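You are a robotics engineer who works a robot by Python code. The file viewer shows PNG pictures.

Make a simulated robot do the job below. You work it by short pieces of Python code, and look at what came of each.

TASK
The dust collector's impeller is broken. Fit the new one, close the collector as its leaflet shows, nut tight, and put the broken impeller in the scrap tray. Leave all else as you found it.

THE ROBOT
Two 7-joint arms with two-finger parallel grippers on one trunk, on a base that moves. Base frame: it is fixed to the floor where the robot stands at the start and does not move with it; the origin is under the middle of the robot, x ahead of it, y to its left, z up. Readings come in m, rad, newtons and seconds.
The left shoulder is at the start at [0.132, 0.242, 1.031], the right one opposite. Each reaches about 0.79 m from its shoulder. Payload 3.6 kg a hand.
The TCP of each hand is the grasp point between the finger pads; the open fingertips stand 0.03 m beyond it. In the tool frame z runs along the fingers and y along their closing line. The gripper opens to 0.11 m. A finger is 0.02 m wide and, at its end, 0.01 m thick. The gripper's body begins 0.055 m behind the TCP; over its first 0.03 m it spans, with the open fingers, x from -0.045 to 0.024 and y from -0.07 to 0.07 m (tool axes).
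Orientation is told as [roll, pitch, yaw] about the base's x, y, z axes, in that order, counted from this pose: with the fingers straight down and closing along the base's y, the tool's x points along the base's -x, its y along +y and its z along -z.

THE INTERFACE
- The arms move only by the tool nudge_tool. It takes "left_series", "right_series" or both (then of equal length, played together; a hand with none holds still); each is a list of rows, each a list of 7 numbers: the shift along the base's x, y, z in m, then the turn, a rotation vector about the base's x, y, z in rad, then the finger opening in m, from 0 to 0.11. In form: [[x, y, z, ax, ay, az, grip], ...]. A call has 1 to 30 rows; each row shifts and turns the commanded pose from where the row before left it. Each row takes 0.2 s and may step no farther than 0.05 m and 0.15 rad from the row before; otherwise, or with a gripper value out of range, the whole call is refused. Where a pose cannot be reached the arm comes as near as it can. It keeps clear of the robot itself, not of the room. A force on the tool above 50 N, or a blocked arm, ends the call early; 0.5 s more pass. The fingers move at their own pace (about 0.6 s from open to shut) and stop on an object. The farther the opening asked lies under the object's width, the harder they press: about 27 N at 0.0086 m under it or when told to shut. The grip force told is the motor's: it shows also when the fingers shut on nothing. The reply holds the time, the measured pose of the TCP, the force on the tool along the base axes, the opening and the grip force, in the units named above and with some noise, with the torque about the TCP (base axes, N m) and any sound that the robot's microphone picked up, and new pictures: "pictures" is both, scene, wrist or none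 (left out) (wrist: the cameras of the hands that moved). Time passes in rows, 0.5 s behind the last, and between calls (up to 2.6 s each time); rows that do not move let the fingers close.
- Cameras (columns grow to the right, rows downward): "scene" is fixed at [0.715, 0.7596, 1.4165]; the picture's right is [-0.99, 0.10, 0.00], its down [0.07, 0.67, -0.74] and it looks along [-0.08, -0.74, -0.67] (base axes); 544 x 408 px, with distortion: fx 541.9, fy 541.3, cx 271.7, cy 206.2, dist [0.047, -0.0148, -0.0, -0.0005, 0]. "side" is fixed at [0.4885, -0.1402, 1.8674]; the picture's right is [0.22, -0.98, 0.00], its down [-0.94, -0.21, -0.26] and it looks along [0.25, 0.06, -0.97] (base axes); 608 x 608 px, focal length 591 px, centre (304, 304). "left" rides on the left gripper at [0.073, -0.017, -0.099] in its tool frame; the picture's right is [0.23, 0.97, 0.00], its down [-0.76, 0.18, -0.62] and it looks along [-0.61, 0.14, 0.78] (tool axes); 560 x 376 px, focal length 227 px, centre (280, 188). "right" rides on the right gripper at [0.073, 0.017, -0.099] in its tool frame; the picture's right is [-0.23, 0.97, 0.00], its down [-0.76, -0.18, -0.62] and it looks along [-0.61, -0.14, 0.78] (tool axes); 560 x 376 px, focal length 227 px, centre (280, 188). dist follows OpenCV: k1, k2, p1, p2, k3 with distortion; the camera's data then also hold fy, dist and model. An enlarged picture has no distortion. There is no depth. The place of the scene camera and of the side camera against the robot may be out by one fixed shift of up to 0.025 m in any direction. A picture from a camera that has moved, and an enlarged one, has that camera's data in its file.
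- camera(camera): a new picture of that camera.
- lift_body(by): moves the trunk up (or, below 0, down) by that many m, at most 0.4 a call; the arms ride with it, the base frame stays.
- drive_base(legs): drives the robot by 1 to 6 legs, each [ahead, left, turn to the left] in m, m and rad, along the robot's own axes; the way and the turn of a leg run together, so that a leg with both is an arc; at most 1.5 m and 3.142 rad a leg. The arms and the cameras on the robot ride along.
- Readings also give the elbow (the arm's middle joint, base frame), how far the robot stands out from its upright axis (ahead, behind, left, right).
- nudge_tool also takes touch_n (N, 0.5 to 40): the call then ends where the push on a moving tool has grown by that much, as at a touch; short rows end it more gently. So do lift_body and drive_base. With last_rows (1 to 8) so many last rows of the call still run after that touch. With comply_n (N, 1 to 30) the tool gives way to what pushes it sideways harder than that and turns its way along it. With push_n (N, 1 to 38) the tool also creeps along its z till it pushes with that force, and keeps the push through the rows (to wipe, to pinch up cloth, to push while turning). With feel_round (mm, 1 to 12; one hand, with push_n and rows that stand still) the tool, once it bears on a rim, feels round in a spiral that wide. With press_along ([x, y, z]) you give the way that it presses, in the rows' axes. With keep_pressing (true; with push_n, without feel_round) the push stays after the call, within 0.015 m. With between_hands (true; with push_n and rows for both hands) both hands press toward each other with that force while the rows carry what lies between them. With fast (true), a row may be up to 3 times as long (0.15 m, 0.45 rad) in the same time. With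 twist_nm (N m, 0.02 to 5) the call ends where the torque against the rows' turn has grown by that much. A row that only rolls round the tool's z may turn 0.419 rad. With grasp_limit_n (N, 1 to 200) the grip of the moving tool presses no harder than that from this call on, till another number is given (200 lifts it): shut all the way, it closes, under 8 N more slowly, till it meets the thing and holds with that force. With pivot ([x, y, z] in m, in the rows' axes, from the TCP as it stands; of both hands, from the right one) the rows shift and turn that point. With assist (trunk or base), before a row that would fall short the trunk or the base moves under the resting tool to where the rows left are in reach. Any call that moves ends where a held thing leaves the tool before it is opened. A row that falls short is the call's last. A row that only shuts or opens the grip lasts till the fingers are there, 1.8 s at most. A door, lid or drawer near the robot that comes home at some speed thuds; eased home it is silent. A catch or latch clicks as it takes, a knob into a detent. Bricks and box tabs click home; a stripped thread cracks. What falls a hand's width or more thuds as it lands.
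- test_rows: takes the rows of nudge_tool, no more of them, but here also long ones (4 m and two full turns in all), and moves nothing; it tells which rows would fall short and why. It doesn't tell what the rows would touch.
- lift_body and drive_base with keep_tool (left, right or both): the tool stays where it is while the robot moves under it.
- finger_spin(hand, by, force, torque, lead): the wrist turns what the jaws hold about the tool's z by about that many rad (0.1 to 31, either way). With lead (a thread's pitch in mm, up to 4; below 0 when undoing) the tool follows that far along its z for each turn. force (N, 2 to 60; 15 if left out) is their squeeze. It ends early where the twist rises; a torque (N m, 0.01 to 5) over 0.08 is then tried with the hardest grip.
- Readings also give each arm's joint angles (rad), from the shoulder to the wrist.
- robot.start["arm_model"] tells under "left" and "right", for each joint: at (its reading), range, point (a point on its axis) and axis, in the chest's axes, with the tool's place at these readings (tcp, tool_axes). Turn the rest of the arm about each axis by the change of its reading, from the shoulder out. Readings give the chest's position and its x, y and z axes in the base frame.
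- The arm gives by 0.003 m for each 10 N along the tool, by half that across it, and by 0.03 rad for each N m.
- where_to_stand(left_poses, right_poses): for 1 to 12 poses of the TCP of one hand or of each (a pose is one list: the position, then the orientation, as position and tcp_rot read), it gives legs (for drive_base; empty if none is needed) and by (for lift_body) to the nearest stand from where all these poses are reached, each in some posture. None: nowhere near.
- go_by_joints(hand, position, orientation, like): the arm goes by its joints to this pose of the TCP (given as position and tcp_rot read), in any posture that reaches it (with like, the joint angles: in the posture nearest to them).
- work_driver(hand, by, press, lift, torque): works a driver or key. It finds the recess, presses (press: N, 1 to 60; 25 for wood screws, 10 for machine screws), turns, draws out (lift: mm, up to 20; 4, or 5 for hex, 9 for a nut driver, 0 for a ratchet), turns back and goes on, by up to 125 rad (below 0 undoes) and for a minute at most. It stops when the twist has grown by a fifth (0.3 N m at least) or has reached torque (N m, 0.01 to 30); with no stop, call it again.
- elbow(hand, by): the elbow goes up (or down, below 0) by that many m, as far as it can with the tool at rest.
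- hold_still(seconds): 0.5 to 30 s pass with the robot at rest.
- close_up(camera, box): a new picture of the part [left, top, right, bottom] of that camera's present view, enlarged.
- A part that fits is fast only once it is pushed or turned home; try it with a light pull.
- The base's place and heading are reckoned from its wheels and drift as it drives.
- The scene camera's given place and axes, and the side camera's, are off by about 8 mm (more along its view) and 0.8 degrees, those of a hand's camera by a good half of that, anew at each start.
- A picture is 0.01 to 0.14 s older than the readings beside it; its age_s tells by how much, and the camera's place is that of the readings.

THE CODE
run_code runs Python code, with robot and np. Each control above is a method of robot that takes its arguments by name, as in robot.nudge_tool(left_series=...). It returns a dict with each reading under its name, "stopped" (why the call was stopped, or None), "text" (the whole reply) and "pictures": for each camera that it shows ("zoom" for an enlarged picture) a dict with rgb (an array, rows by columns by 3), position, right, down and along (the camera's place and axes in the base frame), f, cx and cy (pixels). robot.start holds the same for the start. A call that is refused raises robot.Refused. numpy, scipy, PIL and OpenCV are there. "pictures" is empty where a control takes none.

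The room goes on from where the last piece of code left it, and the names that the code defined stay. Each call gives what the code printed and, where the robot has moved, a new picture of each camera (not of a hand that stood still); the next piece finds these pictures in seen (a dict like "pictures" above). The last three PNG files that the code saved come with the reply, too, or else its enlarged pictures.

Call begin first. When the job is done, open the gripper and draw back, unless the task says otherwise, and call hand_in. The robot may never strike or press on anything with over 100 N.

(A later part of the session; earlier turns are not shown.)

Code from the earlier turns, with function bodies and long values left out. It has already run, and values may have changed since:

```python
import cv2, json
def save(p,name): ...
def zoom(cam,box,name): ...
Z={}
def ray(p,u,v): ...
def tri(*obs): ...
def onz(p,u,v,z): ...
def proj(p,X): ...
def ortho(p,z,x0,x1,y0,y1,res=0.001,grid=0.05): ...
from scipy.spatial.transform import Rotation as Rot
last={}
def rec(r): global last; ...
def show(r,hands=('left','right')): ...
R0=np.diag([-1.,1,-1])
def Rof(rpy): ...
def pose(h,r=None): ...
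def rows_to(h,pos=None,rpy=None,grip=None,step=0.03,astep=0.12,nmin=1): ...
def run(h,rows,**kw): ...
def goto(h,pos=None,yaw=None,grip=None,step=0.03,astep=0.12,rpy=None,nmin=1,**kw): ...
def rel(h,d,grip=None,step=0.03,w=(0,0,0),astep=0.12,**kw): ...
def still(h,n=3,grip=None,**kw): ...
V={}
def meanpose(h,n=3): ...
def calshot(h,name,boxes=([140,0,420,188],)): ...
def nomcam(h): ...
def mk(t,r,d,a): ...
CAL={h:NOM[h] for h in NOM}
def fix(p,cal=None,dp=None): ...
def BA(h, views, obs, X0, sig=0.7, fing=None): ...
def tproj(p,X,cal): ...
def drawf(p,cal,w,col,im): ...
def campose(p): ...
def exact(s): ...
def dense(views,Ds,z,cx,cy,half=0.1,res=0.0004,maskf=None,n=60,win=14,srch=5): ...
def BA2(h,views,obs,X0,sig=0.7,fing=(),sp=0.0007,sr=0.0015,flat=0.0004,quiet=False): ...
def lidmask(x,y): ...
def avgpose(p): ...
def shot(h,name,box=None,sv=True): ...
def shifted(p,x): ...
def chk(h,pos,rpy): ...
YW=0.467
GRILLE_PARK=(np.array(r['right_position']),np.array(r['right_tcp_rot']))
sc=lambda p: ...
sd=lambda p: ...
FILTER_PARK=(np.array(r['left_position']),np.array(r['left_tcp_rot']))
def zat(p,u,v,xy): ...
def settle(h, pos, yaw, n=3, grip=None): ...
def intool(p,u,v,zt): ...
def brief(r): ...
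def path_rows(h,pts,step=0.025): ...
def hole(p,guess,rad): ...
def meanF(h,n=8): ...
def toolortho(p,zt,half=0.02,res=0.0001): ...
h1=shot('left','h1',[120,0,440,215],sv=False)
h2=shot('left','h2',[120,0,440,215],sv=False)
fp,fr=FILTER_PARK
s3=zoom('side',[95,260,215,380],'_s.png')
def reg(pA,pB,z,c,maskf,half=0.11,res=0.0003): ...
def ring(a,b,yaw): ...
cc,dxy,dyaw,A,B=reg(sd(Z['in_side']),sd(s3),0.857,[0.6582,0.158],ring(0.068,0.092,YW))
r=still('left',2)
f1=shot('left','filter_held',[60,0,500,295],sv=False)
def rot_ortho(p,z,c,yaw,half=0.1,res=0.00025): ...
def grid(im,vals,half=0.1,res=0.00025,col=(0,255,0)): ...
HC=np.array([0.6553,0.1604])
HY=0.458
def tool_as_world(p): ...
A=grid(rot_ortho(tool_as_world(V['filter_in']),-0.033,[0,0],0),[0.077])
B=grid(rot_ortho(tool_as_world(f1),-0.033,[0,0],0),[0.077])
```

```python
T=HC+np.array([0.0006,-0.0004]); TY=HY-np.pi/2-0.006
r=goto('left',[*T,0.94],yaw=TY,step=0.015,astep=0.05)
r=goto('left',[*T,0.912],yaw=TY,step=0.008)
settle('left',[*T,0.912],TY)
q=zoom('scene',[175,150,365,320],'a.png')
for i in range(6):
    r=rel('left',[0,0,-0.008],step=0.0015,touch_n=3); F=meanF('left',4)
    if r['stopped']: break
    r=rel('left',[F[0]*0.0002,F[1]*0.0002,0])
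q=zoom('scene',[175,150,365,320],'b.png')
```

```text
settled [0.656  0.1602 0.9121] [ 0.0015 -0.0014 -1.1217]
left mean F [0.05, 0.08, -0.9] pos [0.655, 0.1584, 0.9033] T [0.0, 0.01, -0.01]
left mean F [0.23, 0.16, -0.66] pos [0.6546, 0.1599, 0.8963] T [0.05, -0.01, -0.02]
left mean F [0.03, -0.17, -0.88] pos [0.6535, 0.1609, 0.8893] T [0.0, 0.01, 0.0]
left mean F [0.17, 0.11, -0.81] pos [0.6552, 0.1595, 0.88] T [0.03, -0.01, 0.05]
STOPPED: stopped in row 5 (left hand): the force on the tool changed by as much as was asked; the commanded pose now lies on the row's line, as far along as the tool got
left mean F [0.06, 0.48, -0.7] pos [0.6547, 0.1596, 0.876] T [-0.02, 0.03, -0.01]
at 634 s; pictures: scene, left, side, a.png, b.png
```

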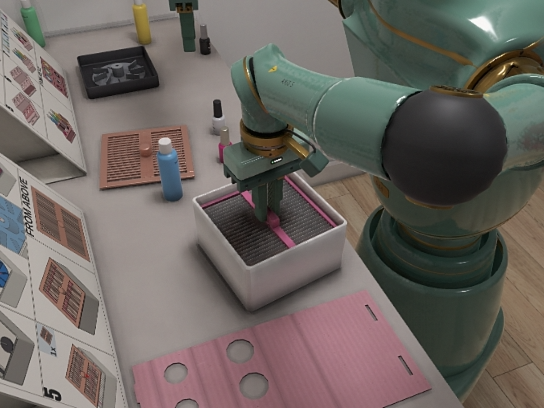

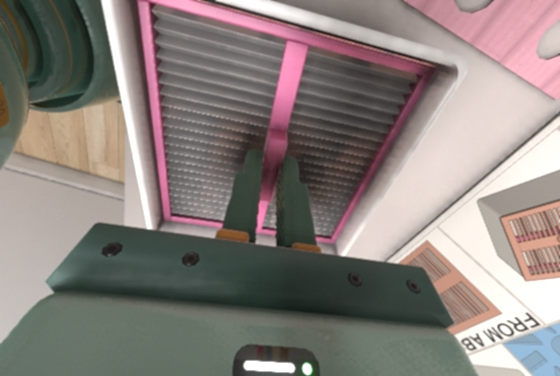

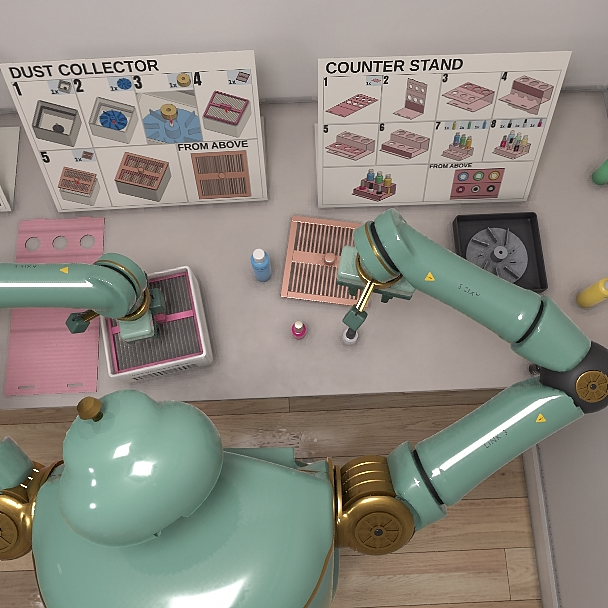

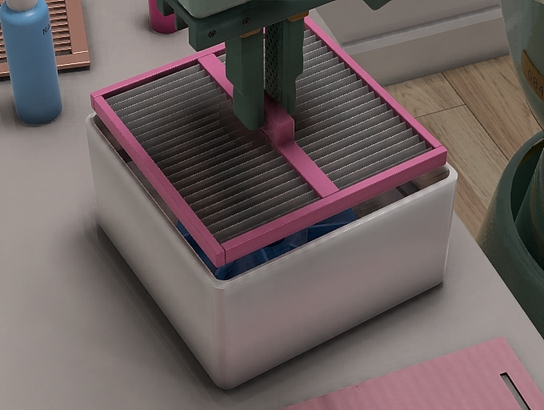

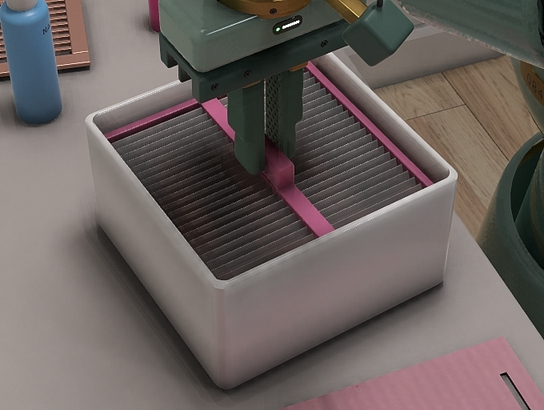

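```python
for i in range(5):
    r=rel('left',[0,0,-0.0025],step=0.0007,touch_n=5); st=r['stopped']; F=meanF('left',4)
    if st or F[2]>3: break
    r=rel('left',[F[0]*0.0002,F[1]*0.0002,0])
f2=shot('left','_f2',[60,0,500,295],sv=False)
save(np.hstack([V['filter_in']['rgb'],f2['rgb']]),'a.png')
```

```text
left mean F [-0.18, 0.02, -0.57] pos [0.6558, 0.1602, 0.874] T [0.03, 0.0, 0.03]
left mean F [0.34, 0.03, -0.69] pos [0.654, 0.1611, 0.8713] T [-0.03, 0.01, 0.05]
left mean F [-0.02, 0.54, -0.34] pos [0.6547, 0.1598, 0.8704] T [-0.01, -0.02, 0.03]
STOPPED: stopped in row 4 (left hand): the force on the tool changed by as much as was asked; the commanded pose now lies on the row's line, as far along as the tool got
left mean F [0.12, 0.1, -0.78] pos [0.6556, 0.16, 0.8708] T [0.0, 0.0, -0.02]
at 643 s; pictures: scene, left, side, a.png
```

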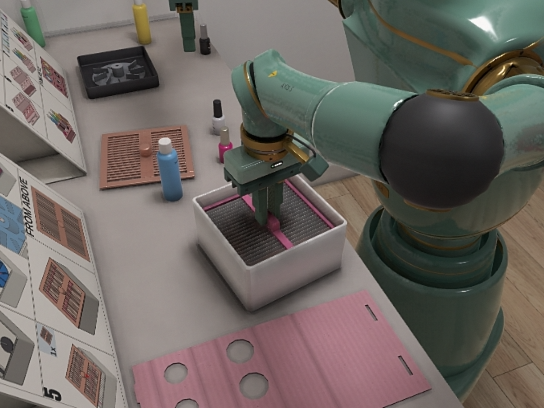

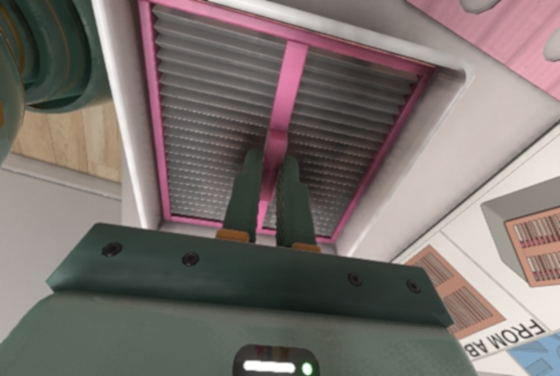

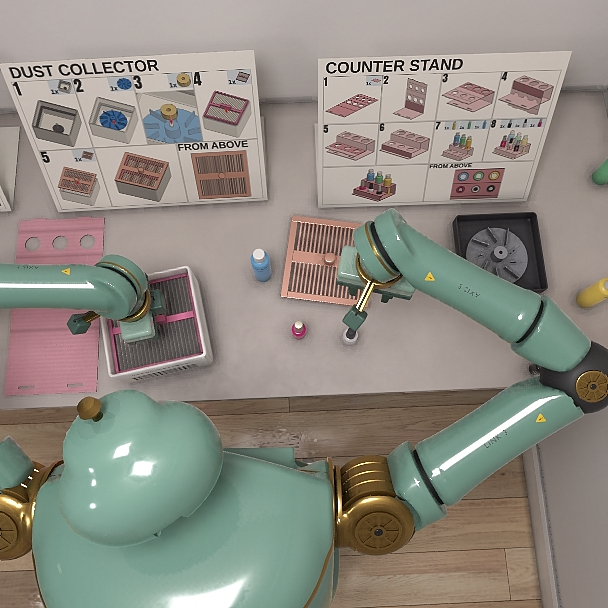

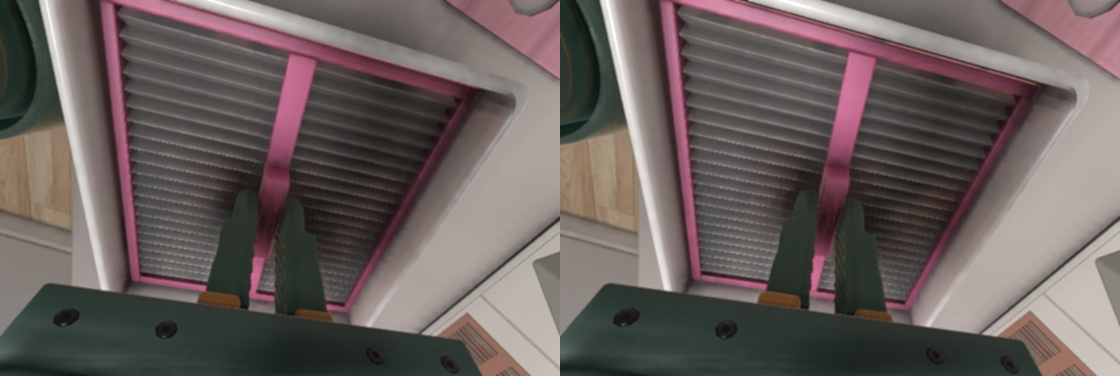

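```python
for i in range(3):
    r=rel('left',[0,0,-0.001],step=0.0005); F=meanF('left',4)
    if F[2]>4: break
r=still('left',1,grip=0.03); r=still('left',2)
r=rel('left',[0,0,0.11],step=0.015)
r=goto('left',[0.60,0.43,1.0],yaw=0.24,grip=0.11)
s1=zoom('scene',[235,185,305,245],'_s1.png'); s2=zoom('side',[120,290,190,350],'_s2.png')
q=zoom('side',[85,250,230,395],'a.png')
```

```text
left mean F [-0.07, -0.06, 0.96] pos [0.6551, 0.1602, 0.8705] T [0.02, -0.08, 0.01]
left mean F [-1.48, 0.47, 4.07] pos [0.6552, 0.1602, 0.8705] T [-0.01, 0.03, 0.01]
at 652 s; pictures: scene, left, side, _s1.png, _s2.png, a.png
```

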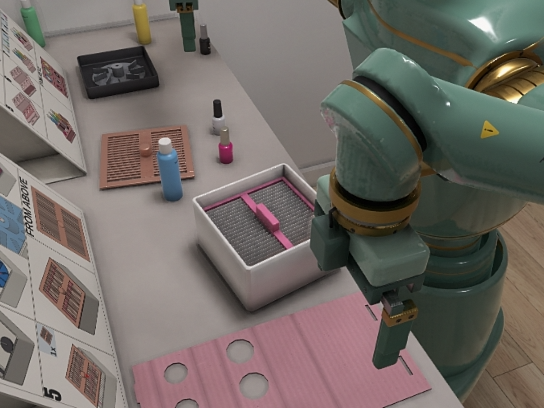

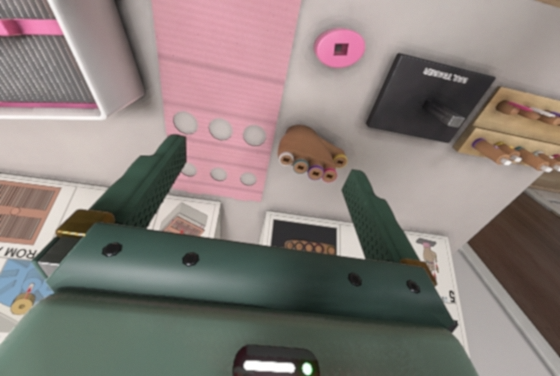

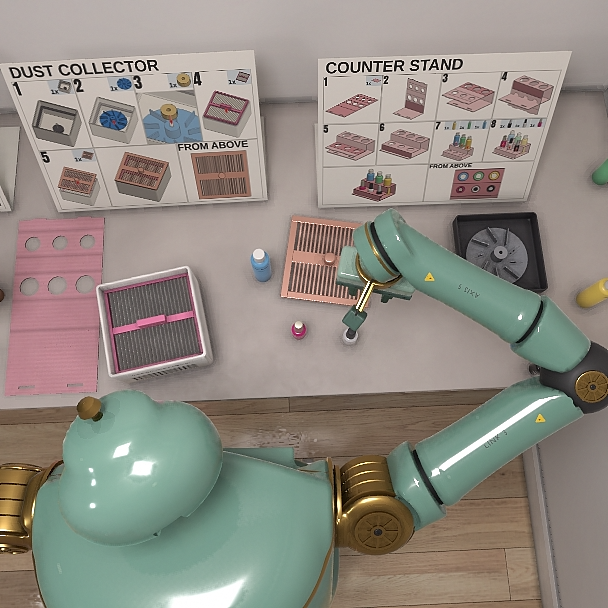

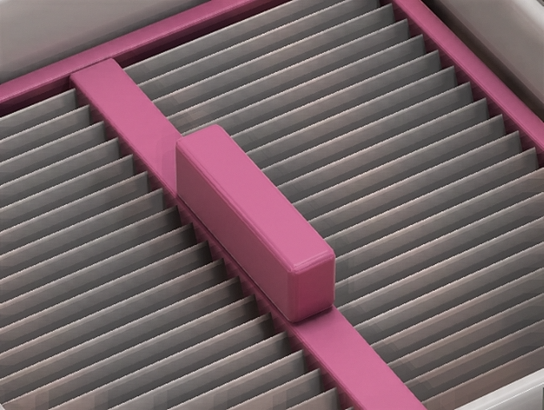

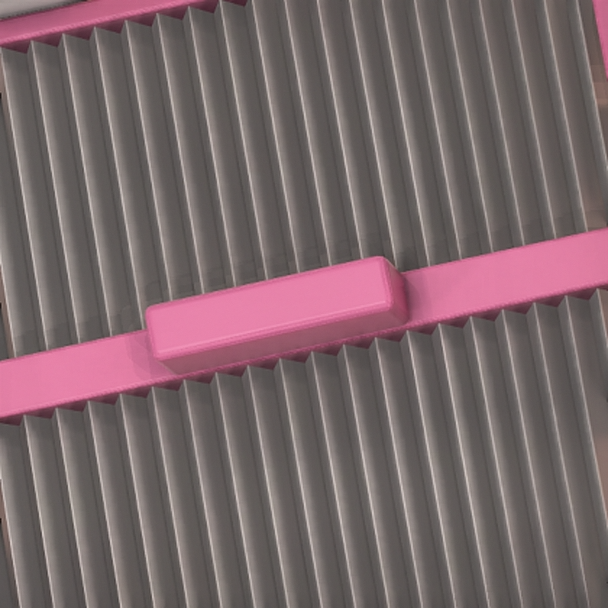

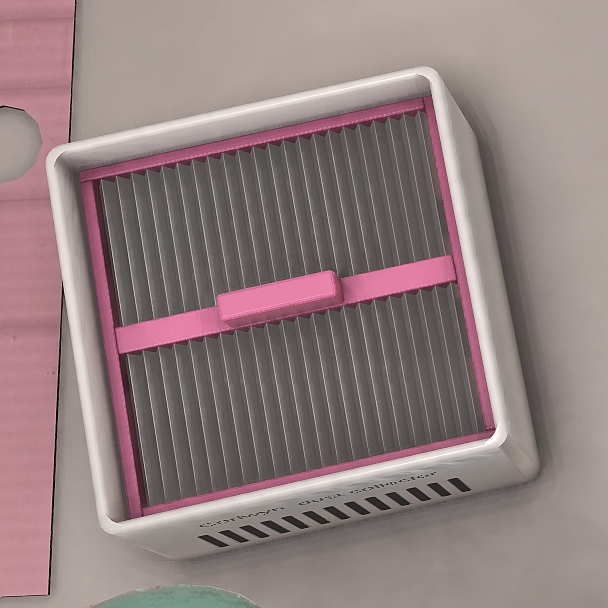

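```python
for s,t in [((147,307),(292,268)),((382,256),(176,138)),((392,299),(218,124)),((154,351),(335,252))]:
    print(tri((sd(s2),*s),(sc(s1),*t)))
s3=zoom('side',[95,260,215,380],'_s.png')
cc,dxy,dyaw,A,B=reg(sd(Z['in_side']),sd(s3),0.857,[0.6582,0.158],ring(0.078,0.092,YW)); print(cc,dxy,dyaw)
gp,gr=GRILLE_PARK
r=goto('right',[gp[0],gp[1],0.95],yaw=gr[2],grip=0.045)
r=goto('right',[0.8645,-0.1195,0.84],yaw=gr[2],step=0.015)
settle('right',[0.8645,-0.1195,0.83],gr[2])
r=rel('right',[0,0,-0.029],step=0.003,touch_n=3); r=still('right',2); show(r,['right'])
g=shot('right','grille_re',[20,0,460,295],sv=False)
A=grid(rot_ortho(tool_as_world(V['grille_in']),-0.033,[0,0],0),[0.084]); B=grid(rot_ortho(tool_as_world(g),-0.033,[0,0],0),[0.084])
save(np.hstack([A,B]),'b.png')
def gmask(x,y): return (np.maximum(abs(x),abs(y))<0.08)&(x<-0.02)
print(reg(tool_as_world(V['grille_in']),tool_as_world(g),-0.033,[0,0],gmask)[:3])
```

```text
(array([0.6509, 0.1845, 0.8508]), [0.0005, 0.0005])
(array([0.6718, 0.1419, 0.851 ]), [0.0004, 0.0004])
(array([0.663 , 0.1376, 0.8506]), [0.0004, 0.0004])
(array([0.6419, 0.1805, 0.8509]), [0.0001, 0.0001])
0.9477661456894442 [-0.0031  0.0026] -0.0071130893
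settled [ 0.8628 -0.1186  0.8308] [-0.0003 -0.004   0.1106]
t 662.6 stopped None
right pos [ 0.8646 -0.1193  0.8002] rot [0.001, -0.004, 0.11] F [0.4, -0.4, 0.0] T [-0.04, -0.02, 0.01] w 0.0453 gf 0.1
(0.8658294554128568, array([-0.0009,  0.0007]), np.float32(-0.006112098))
at 663 s; pictures: scene, right, side, _s.png, b.png
```

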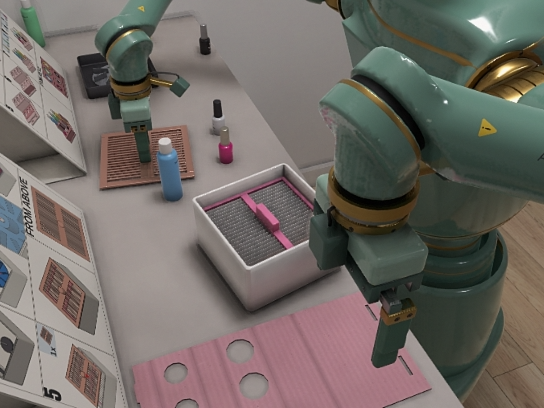

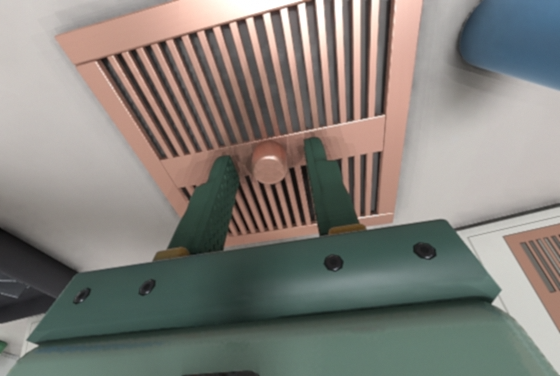

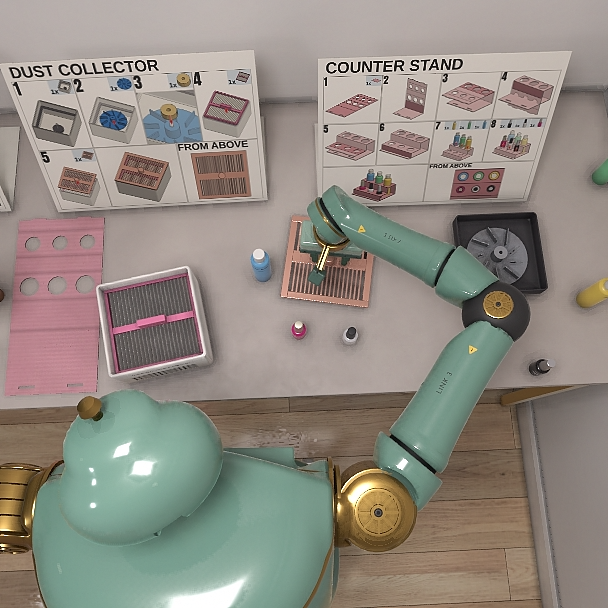

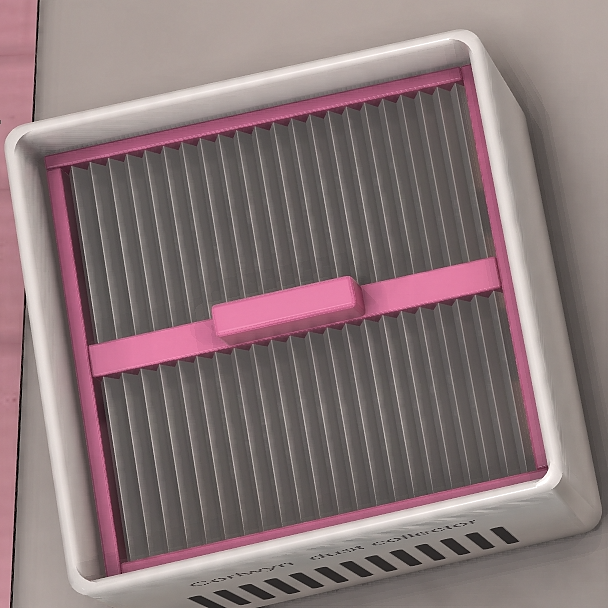

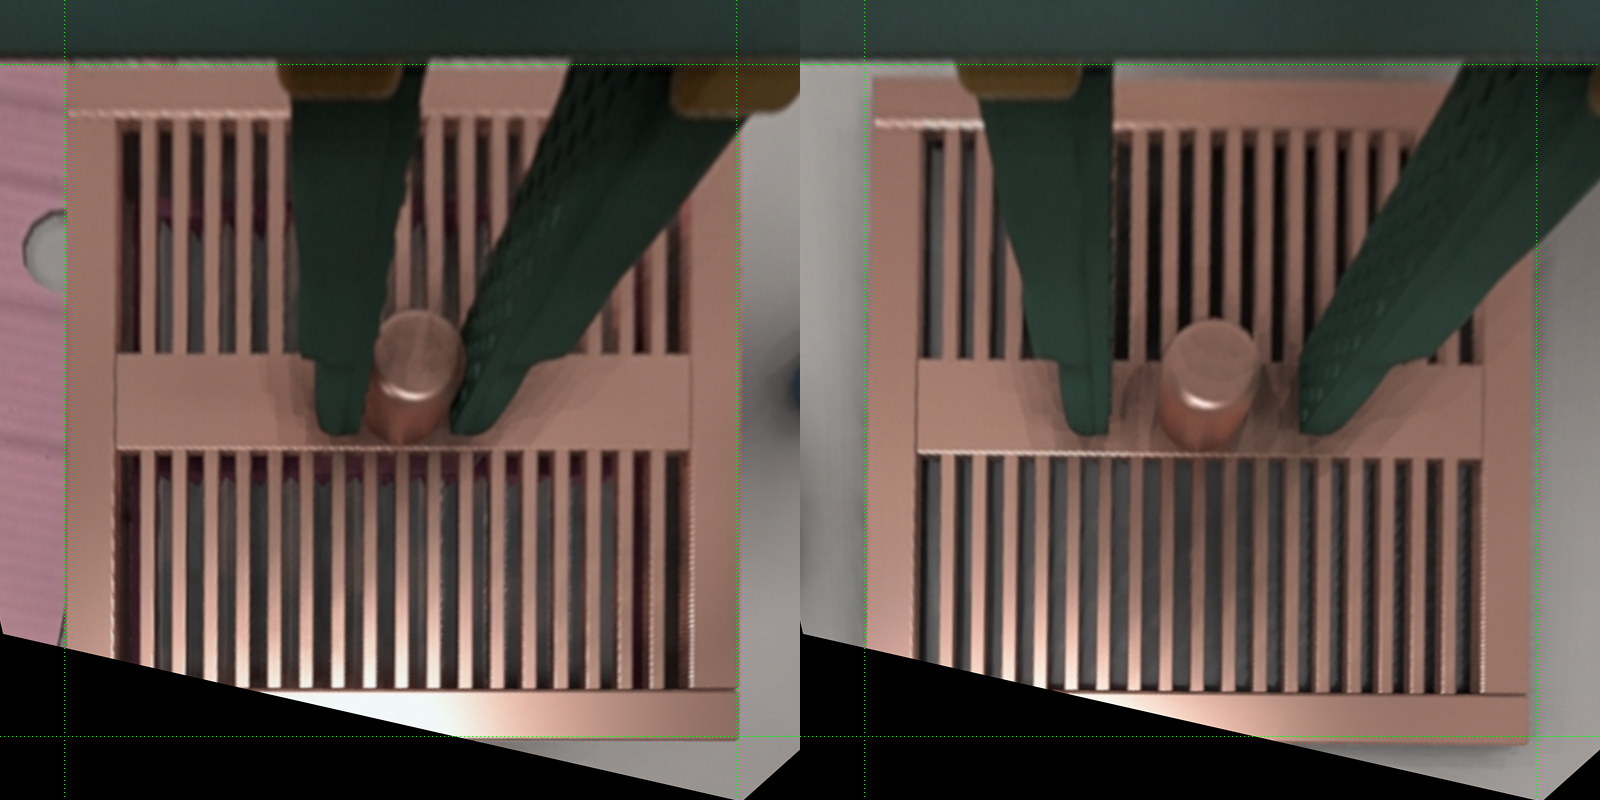

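```python
r=rel('right',[-0.0003,0.0005,-0.0013],w=[0,0.004,-0.008],touch_n=3); r=still('right',2); show(r,['right'])
r=still('right',1,grip=0.0,grasp_limit_n=40); r=still('right',3); show(r,['right'])
r=rel('right',[0,0,0.02],step=0.004); r=rel('right',[0,0,0.16],step=0.015); 
GY=0.467-0.0073
GT=np.array([0.6575,0.1585])+np.array([-0.0031,0.0025])
r=goto('right',[*GT,0.98],yaw=GY,step=0.02,astep=0.06)
r=goto('right',[*GT,0.915],yaw=GY,step=0.01)
settle('right',[*GT,0.912],GY)
g=shot('right','grille_re',[20,0,460,295],sv=False)
A=grid(rot_ortho(tool_as_world(V['grille_in']),-0.033,[0,0],0),[0.084]); B=grid(rot_ortho(tool_as_world(g),-0.033,[0,0],0),[0.084])
save(np.hstack([A,B]),'b.png')
print(reg(tool_as_world(V['grille_in']),tool_as_world(g),-0.033,[0,0],gmask)[:3], V['grille_in']['tp'],Rot.from_matrix(V['grille_in']['tR']@R0).as_euler('xyz'))
q=zoom('scene',[175,150,365,320],'a.png')
```

```text
t 663.6 stopped None
right pos [ 0.8644 -0.1199  0.7997] rot [0.002, 0.007, 0.102] F [-1.0, -0.6, 0.1] T [0.02, 0.01, 0.0] w 0.0453 gf 0.0
t 665.1 stopped None
right pos [ 0.8647 -0.1196  0.8   ] rot [0.002, 0.007, 0.102] F [0.5, -1.0, 2.8] T [0.04, 0.0, -0.05] w 0.0208 gf 27.1
settled [0.6553 0.161  0.9118] [ 0.0005 -0.0012  0.4622]
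(0.9555613355711992, array([-0.0006,  0.    ]), np.float32(-0.000863481)) [0.6583 0.1585 0.8931] [ 0.0025 -0.001   0.468 ]
at 679 s; pictures: scene, right, side, b.png, a.png
```

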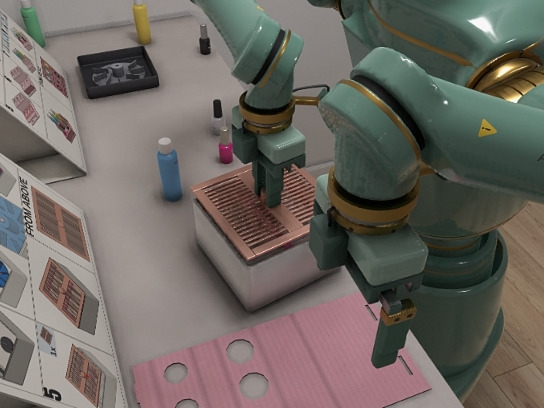

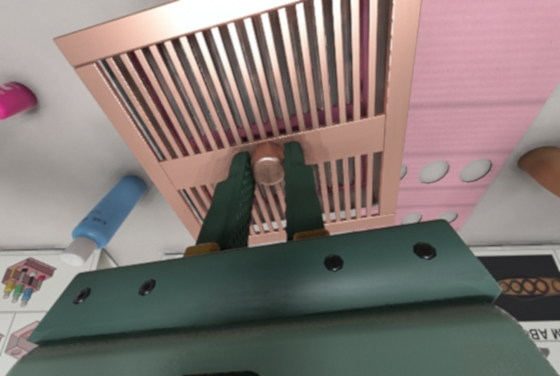

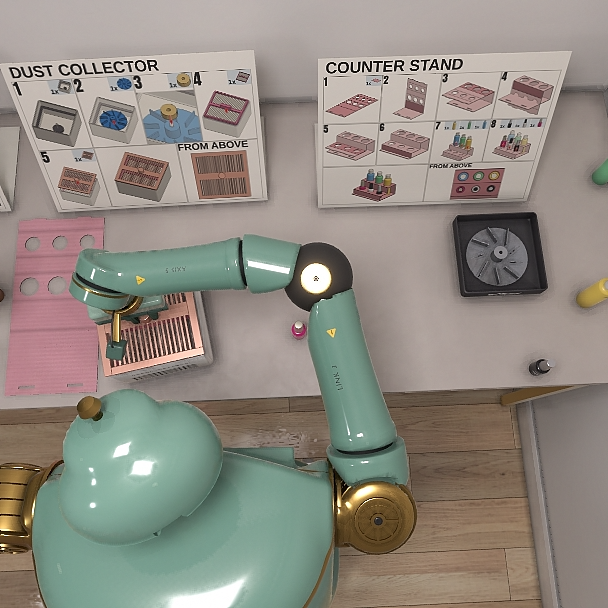

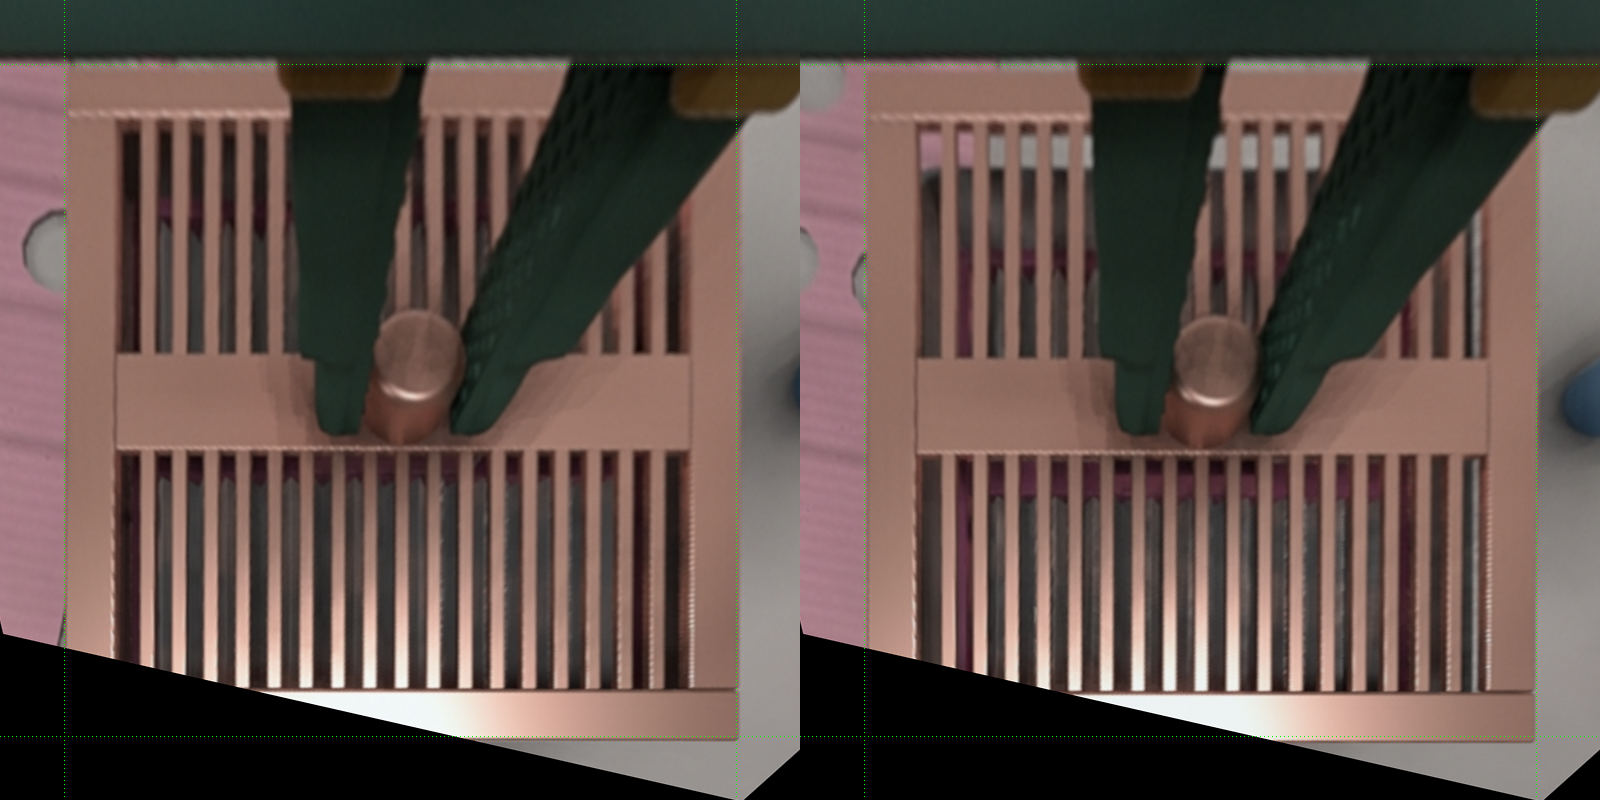

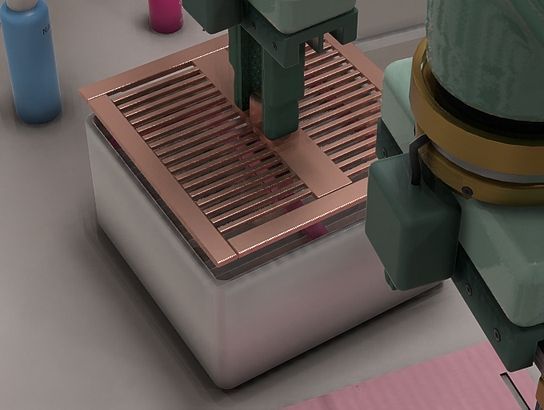

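```python
r=rel('right',[0.0002,0,0],w=[0,0,-0.001])
for i in range(5):
    r=rel('right',[0,0,-0.005],step=0.001,touch_n=4); st=r['stopped']; F=meanF('right',4)
    if st: break
    r=rel('right',[F[0]*0.0002,F[1]*0.0002,0])
q=zoom('scene',[175,150,365,320],'a.png')
```

```text
right mean F [-0.35, -0.2, -1.93] pos [0.6542, 0.1614, 0.9082] T [0.0, 0.02, -0.03]
right mean F [-0.19, 0.08, -2.06] pos [0.6554, 0.1602, 0.9009] T [-0.02, -0.01, -0.02]
right mean F [0.25, 0.19, -1.74] pos [0.6543, 0.1595, 0.8956] T [0.01, -0.01, -0.02]
right mean F [0.31, -0.31, 0.57] pos [0.6557, 0.1615, 0.8925] T [0.01, 0.01, 0.0]
STOPPED: stopped in row 2 (right hand): the force on the tool changed by as much as was asked; the commanded pose now lies on the row's line, as far along as the tool got
right mean F [-0.18, -0.01, -1.13] pos [0.6549, 0.1602, 0.8937] T [0.05, -0.01, 0.01]
at 691 s; pictures: scene, right, side, a.png
```

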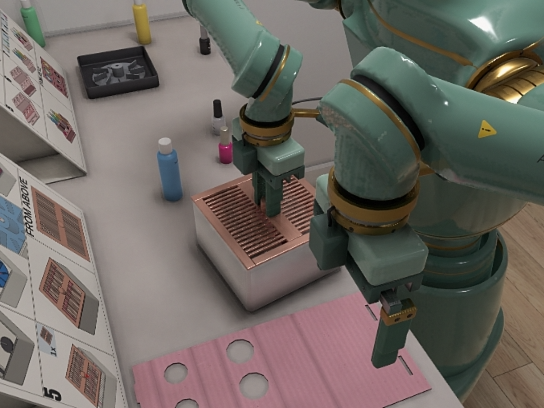

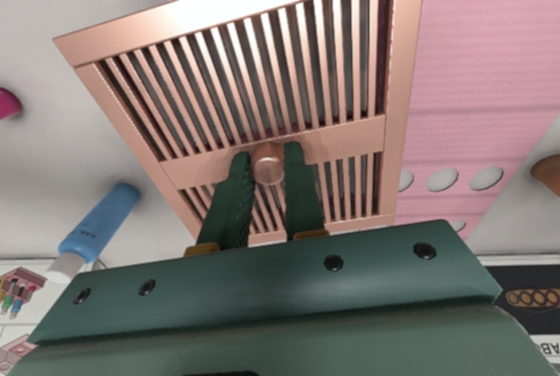

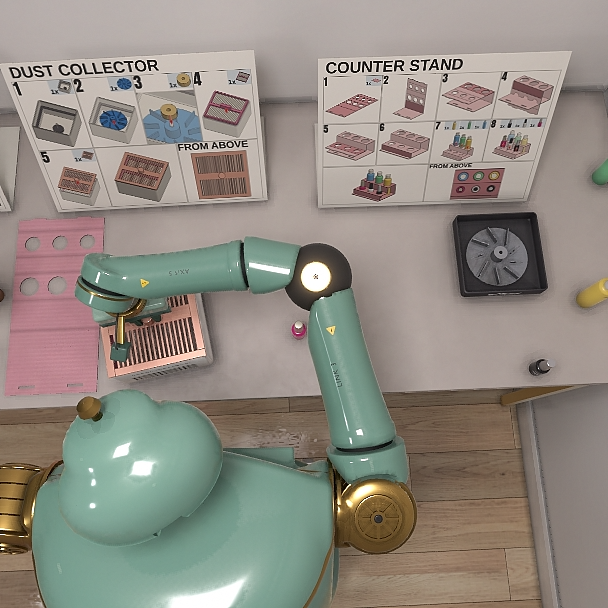

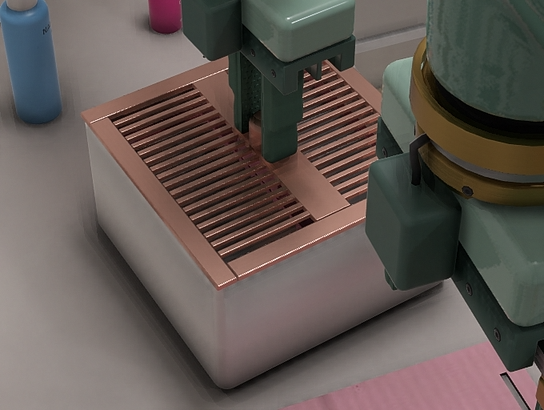

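```python
r=rel('right',[0,0,-0.0015],step=0.0005); meanF('right',4)
r=still('right',1,grip=0.05); r=still('right',2)
r=rel('right',[0,0,0.11],step=0.015)
r=goto('right',[0.64,-0.17,1.02],yaw=0.1,grip=0.11)
r=goto('left',[0.52,0.45,1.04],yaw=0.24,grip=0.11)
r=rec(robot.drive_base(legs=[[-0.2,0,0]])); print(r['stopped'],r['robot x, y, heading'])
a=zoom('scene',[175,150,365,320],'_a.png'); b=zoom('side',[85,250,230,395],'_b.png')
save(np.hstack([Z['scene_box']['rgb'],a['rgb']]),'a.png'); save(np.hstack([Z['side_box']['rgb'],b['rgb']]),'b.png')
t=zoom('scene',[55,15,185,125],'c.png')
```

```text
right mean F [0.94, 0.48, 1.53] pos [0.6544, 0.1598, 0.8937] T [0.0, 0.02, 0.01]
pos err [-0.003  -0.0027  0.0015] t: 700.5
left_position: [0.523, 0.4527, 1.0385]
left_tcp_rot: [0.005, -0.005, 0.241]
left_force: [-0.5, 0.2, -1.0]
left_ft_torque: [0.02, -0.03, -0.02]
left_grip_width: 0.1098
left_finger_force: 0.0
left_joint angles: [0.74, 2.143, -0.093, 2.037, 2.866, -2.009, 1.007]
left_elbow: [0.2338, 0.4576, 1.
None [0.0744, -0.103, 0.242]
at 703 s; pictures: scene, right, left, side, a.png, b.png, c.png
```

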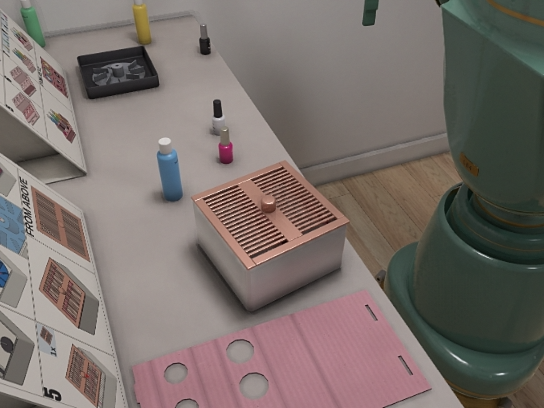

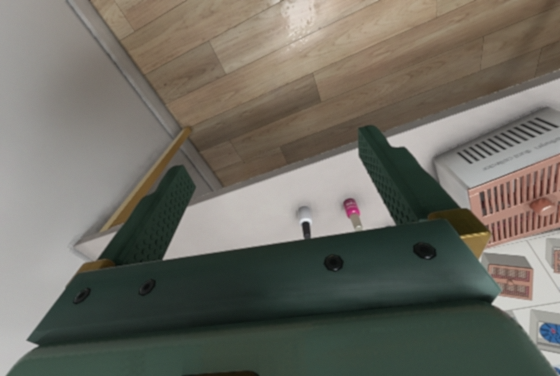

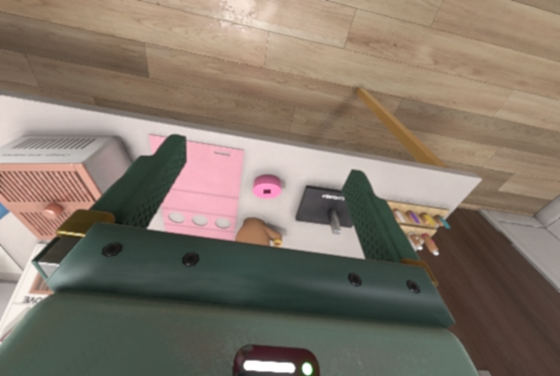

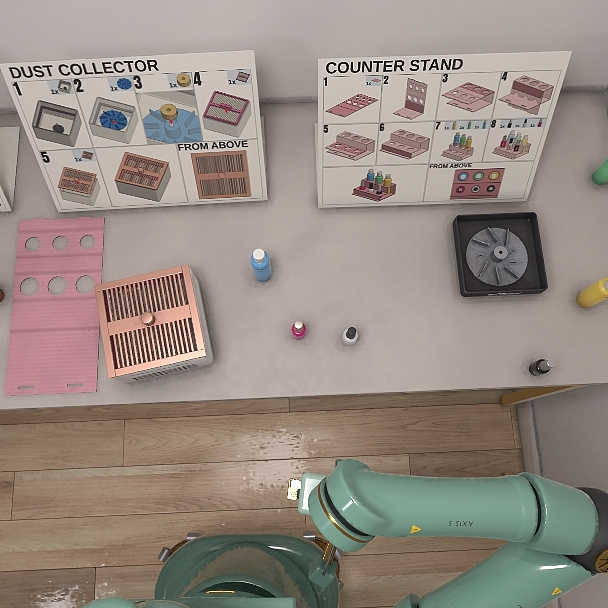

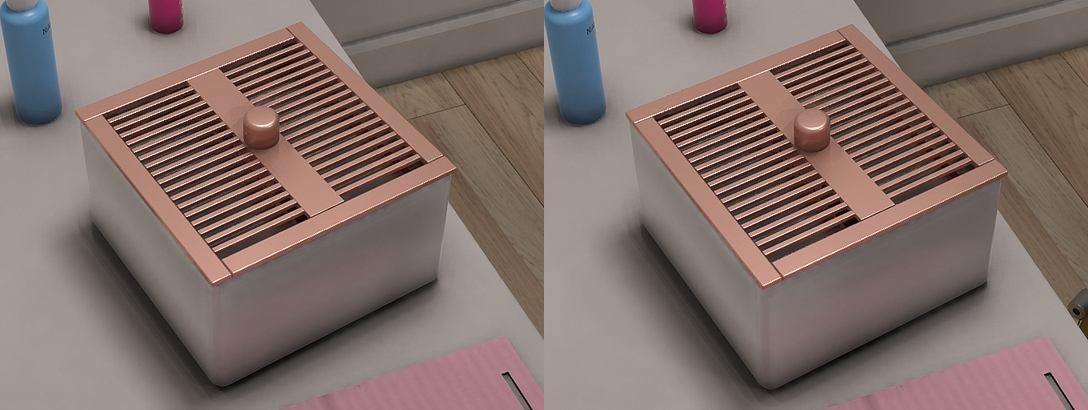

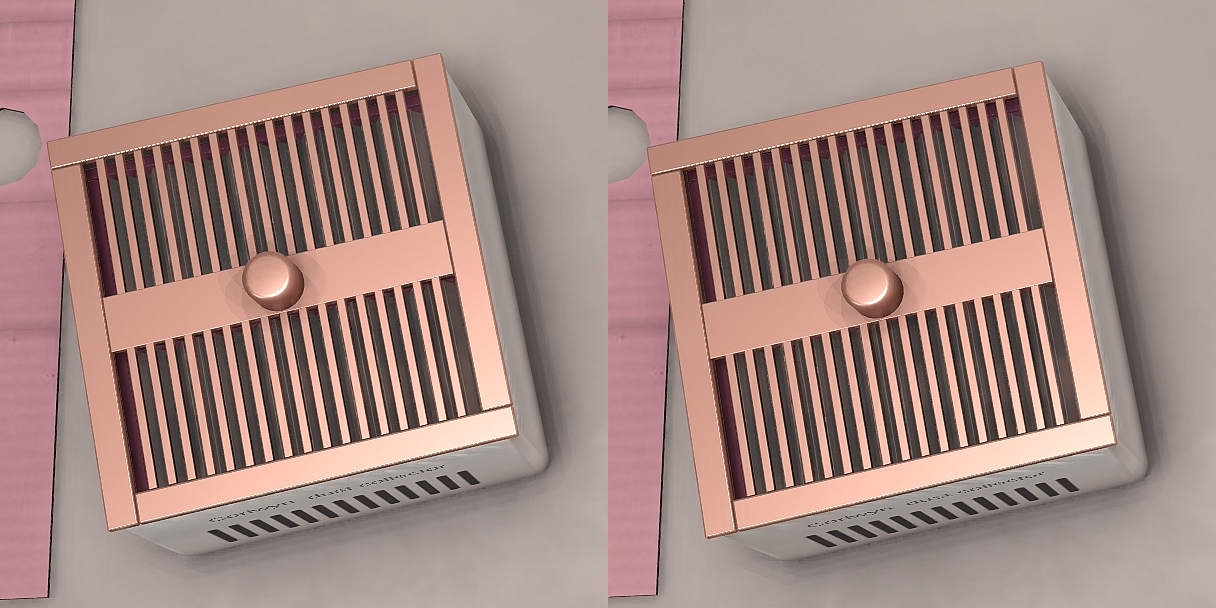

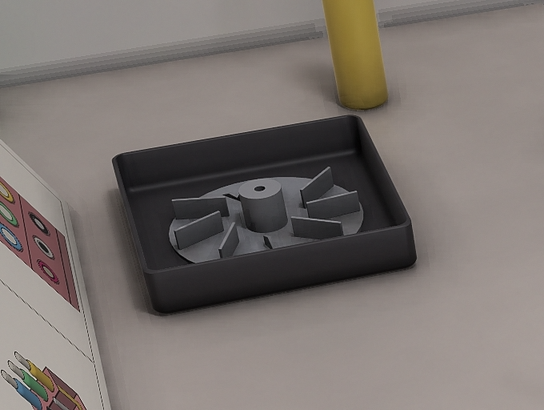

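```python
for (s,t),(s0,t0) in zip([((39,147),(223,287)),((434,61),(81,112)),((509,442),(308,24)),((98,537),(463,172))],[((48,142),(218,284)),((442,54),(75,110)),((518,434),(301,22)),((108,530),(457,168))]):
    X=tri((sd(b),*s),(sc(a),*t))[0]; X0_=tri((sd(Z['side_box']),*s0),(sc(Z['scene_box']),*t0))[0]; print(X,(X-X0_)*1000)
print(last['left_grip_width'],last['right_grip_width'])
```

```text
[0.6919 0.2732 0.8603] [-2.7626  2.7584  0.3366]
[0.7674 0.1237 0.8605] [-3.7575  2.3648  0.1012]
[0.6174 0.0485 0.8602] [-4.2076  2.661   0.0907]
[0.5429 0.1977 0.8594] [-3.3013  3.1305 -0.6251]
0.1098 0.11
at 703 s; pictures: none, as the robot has not moved
```

Request:
hand_in()

```text
Handed in.
```

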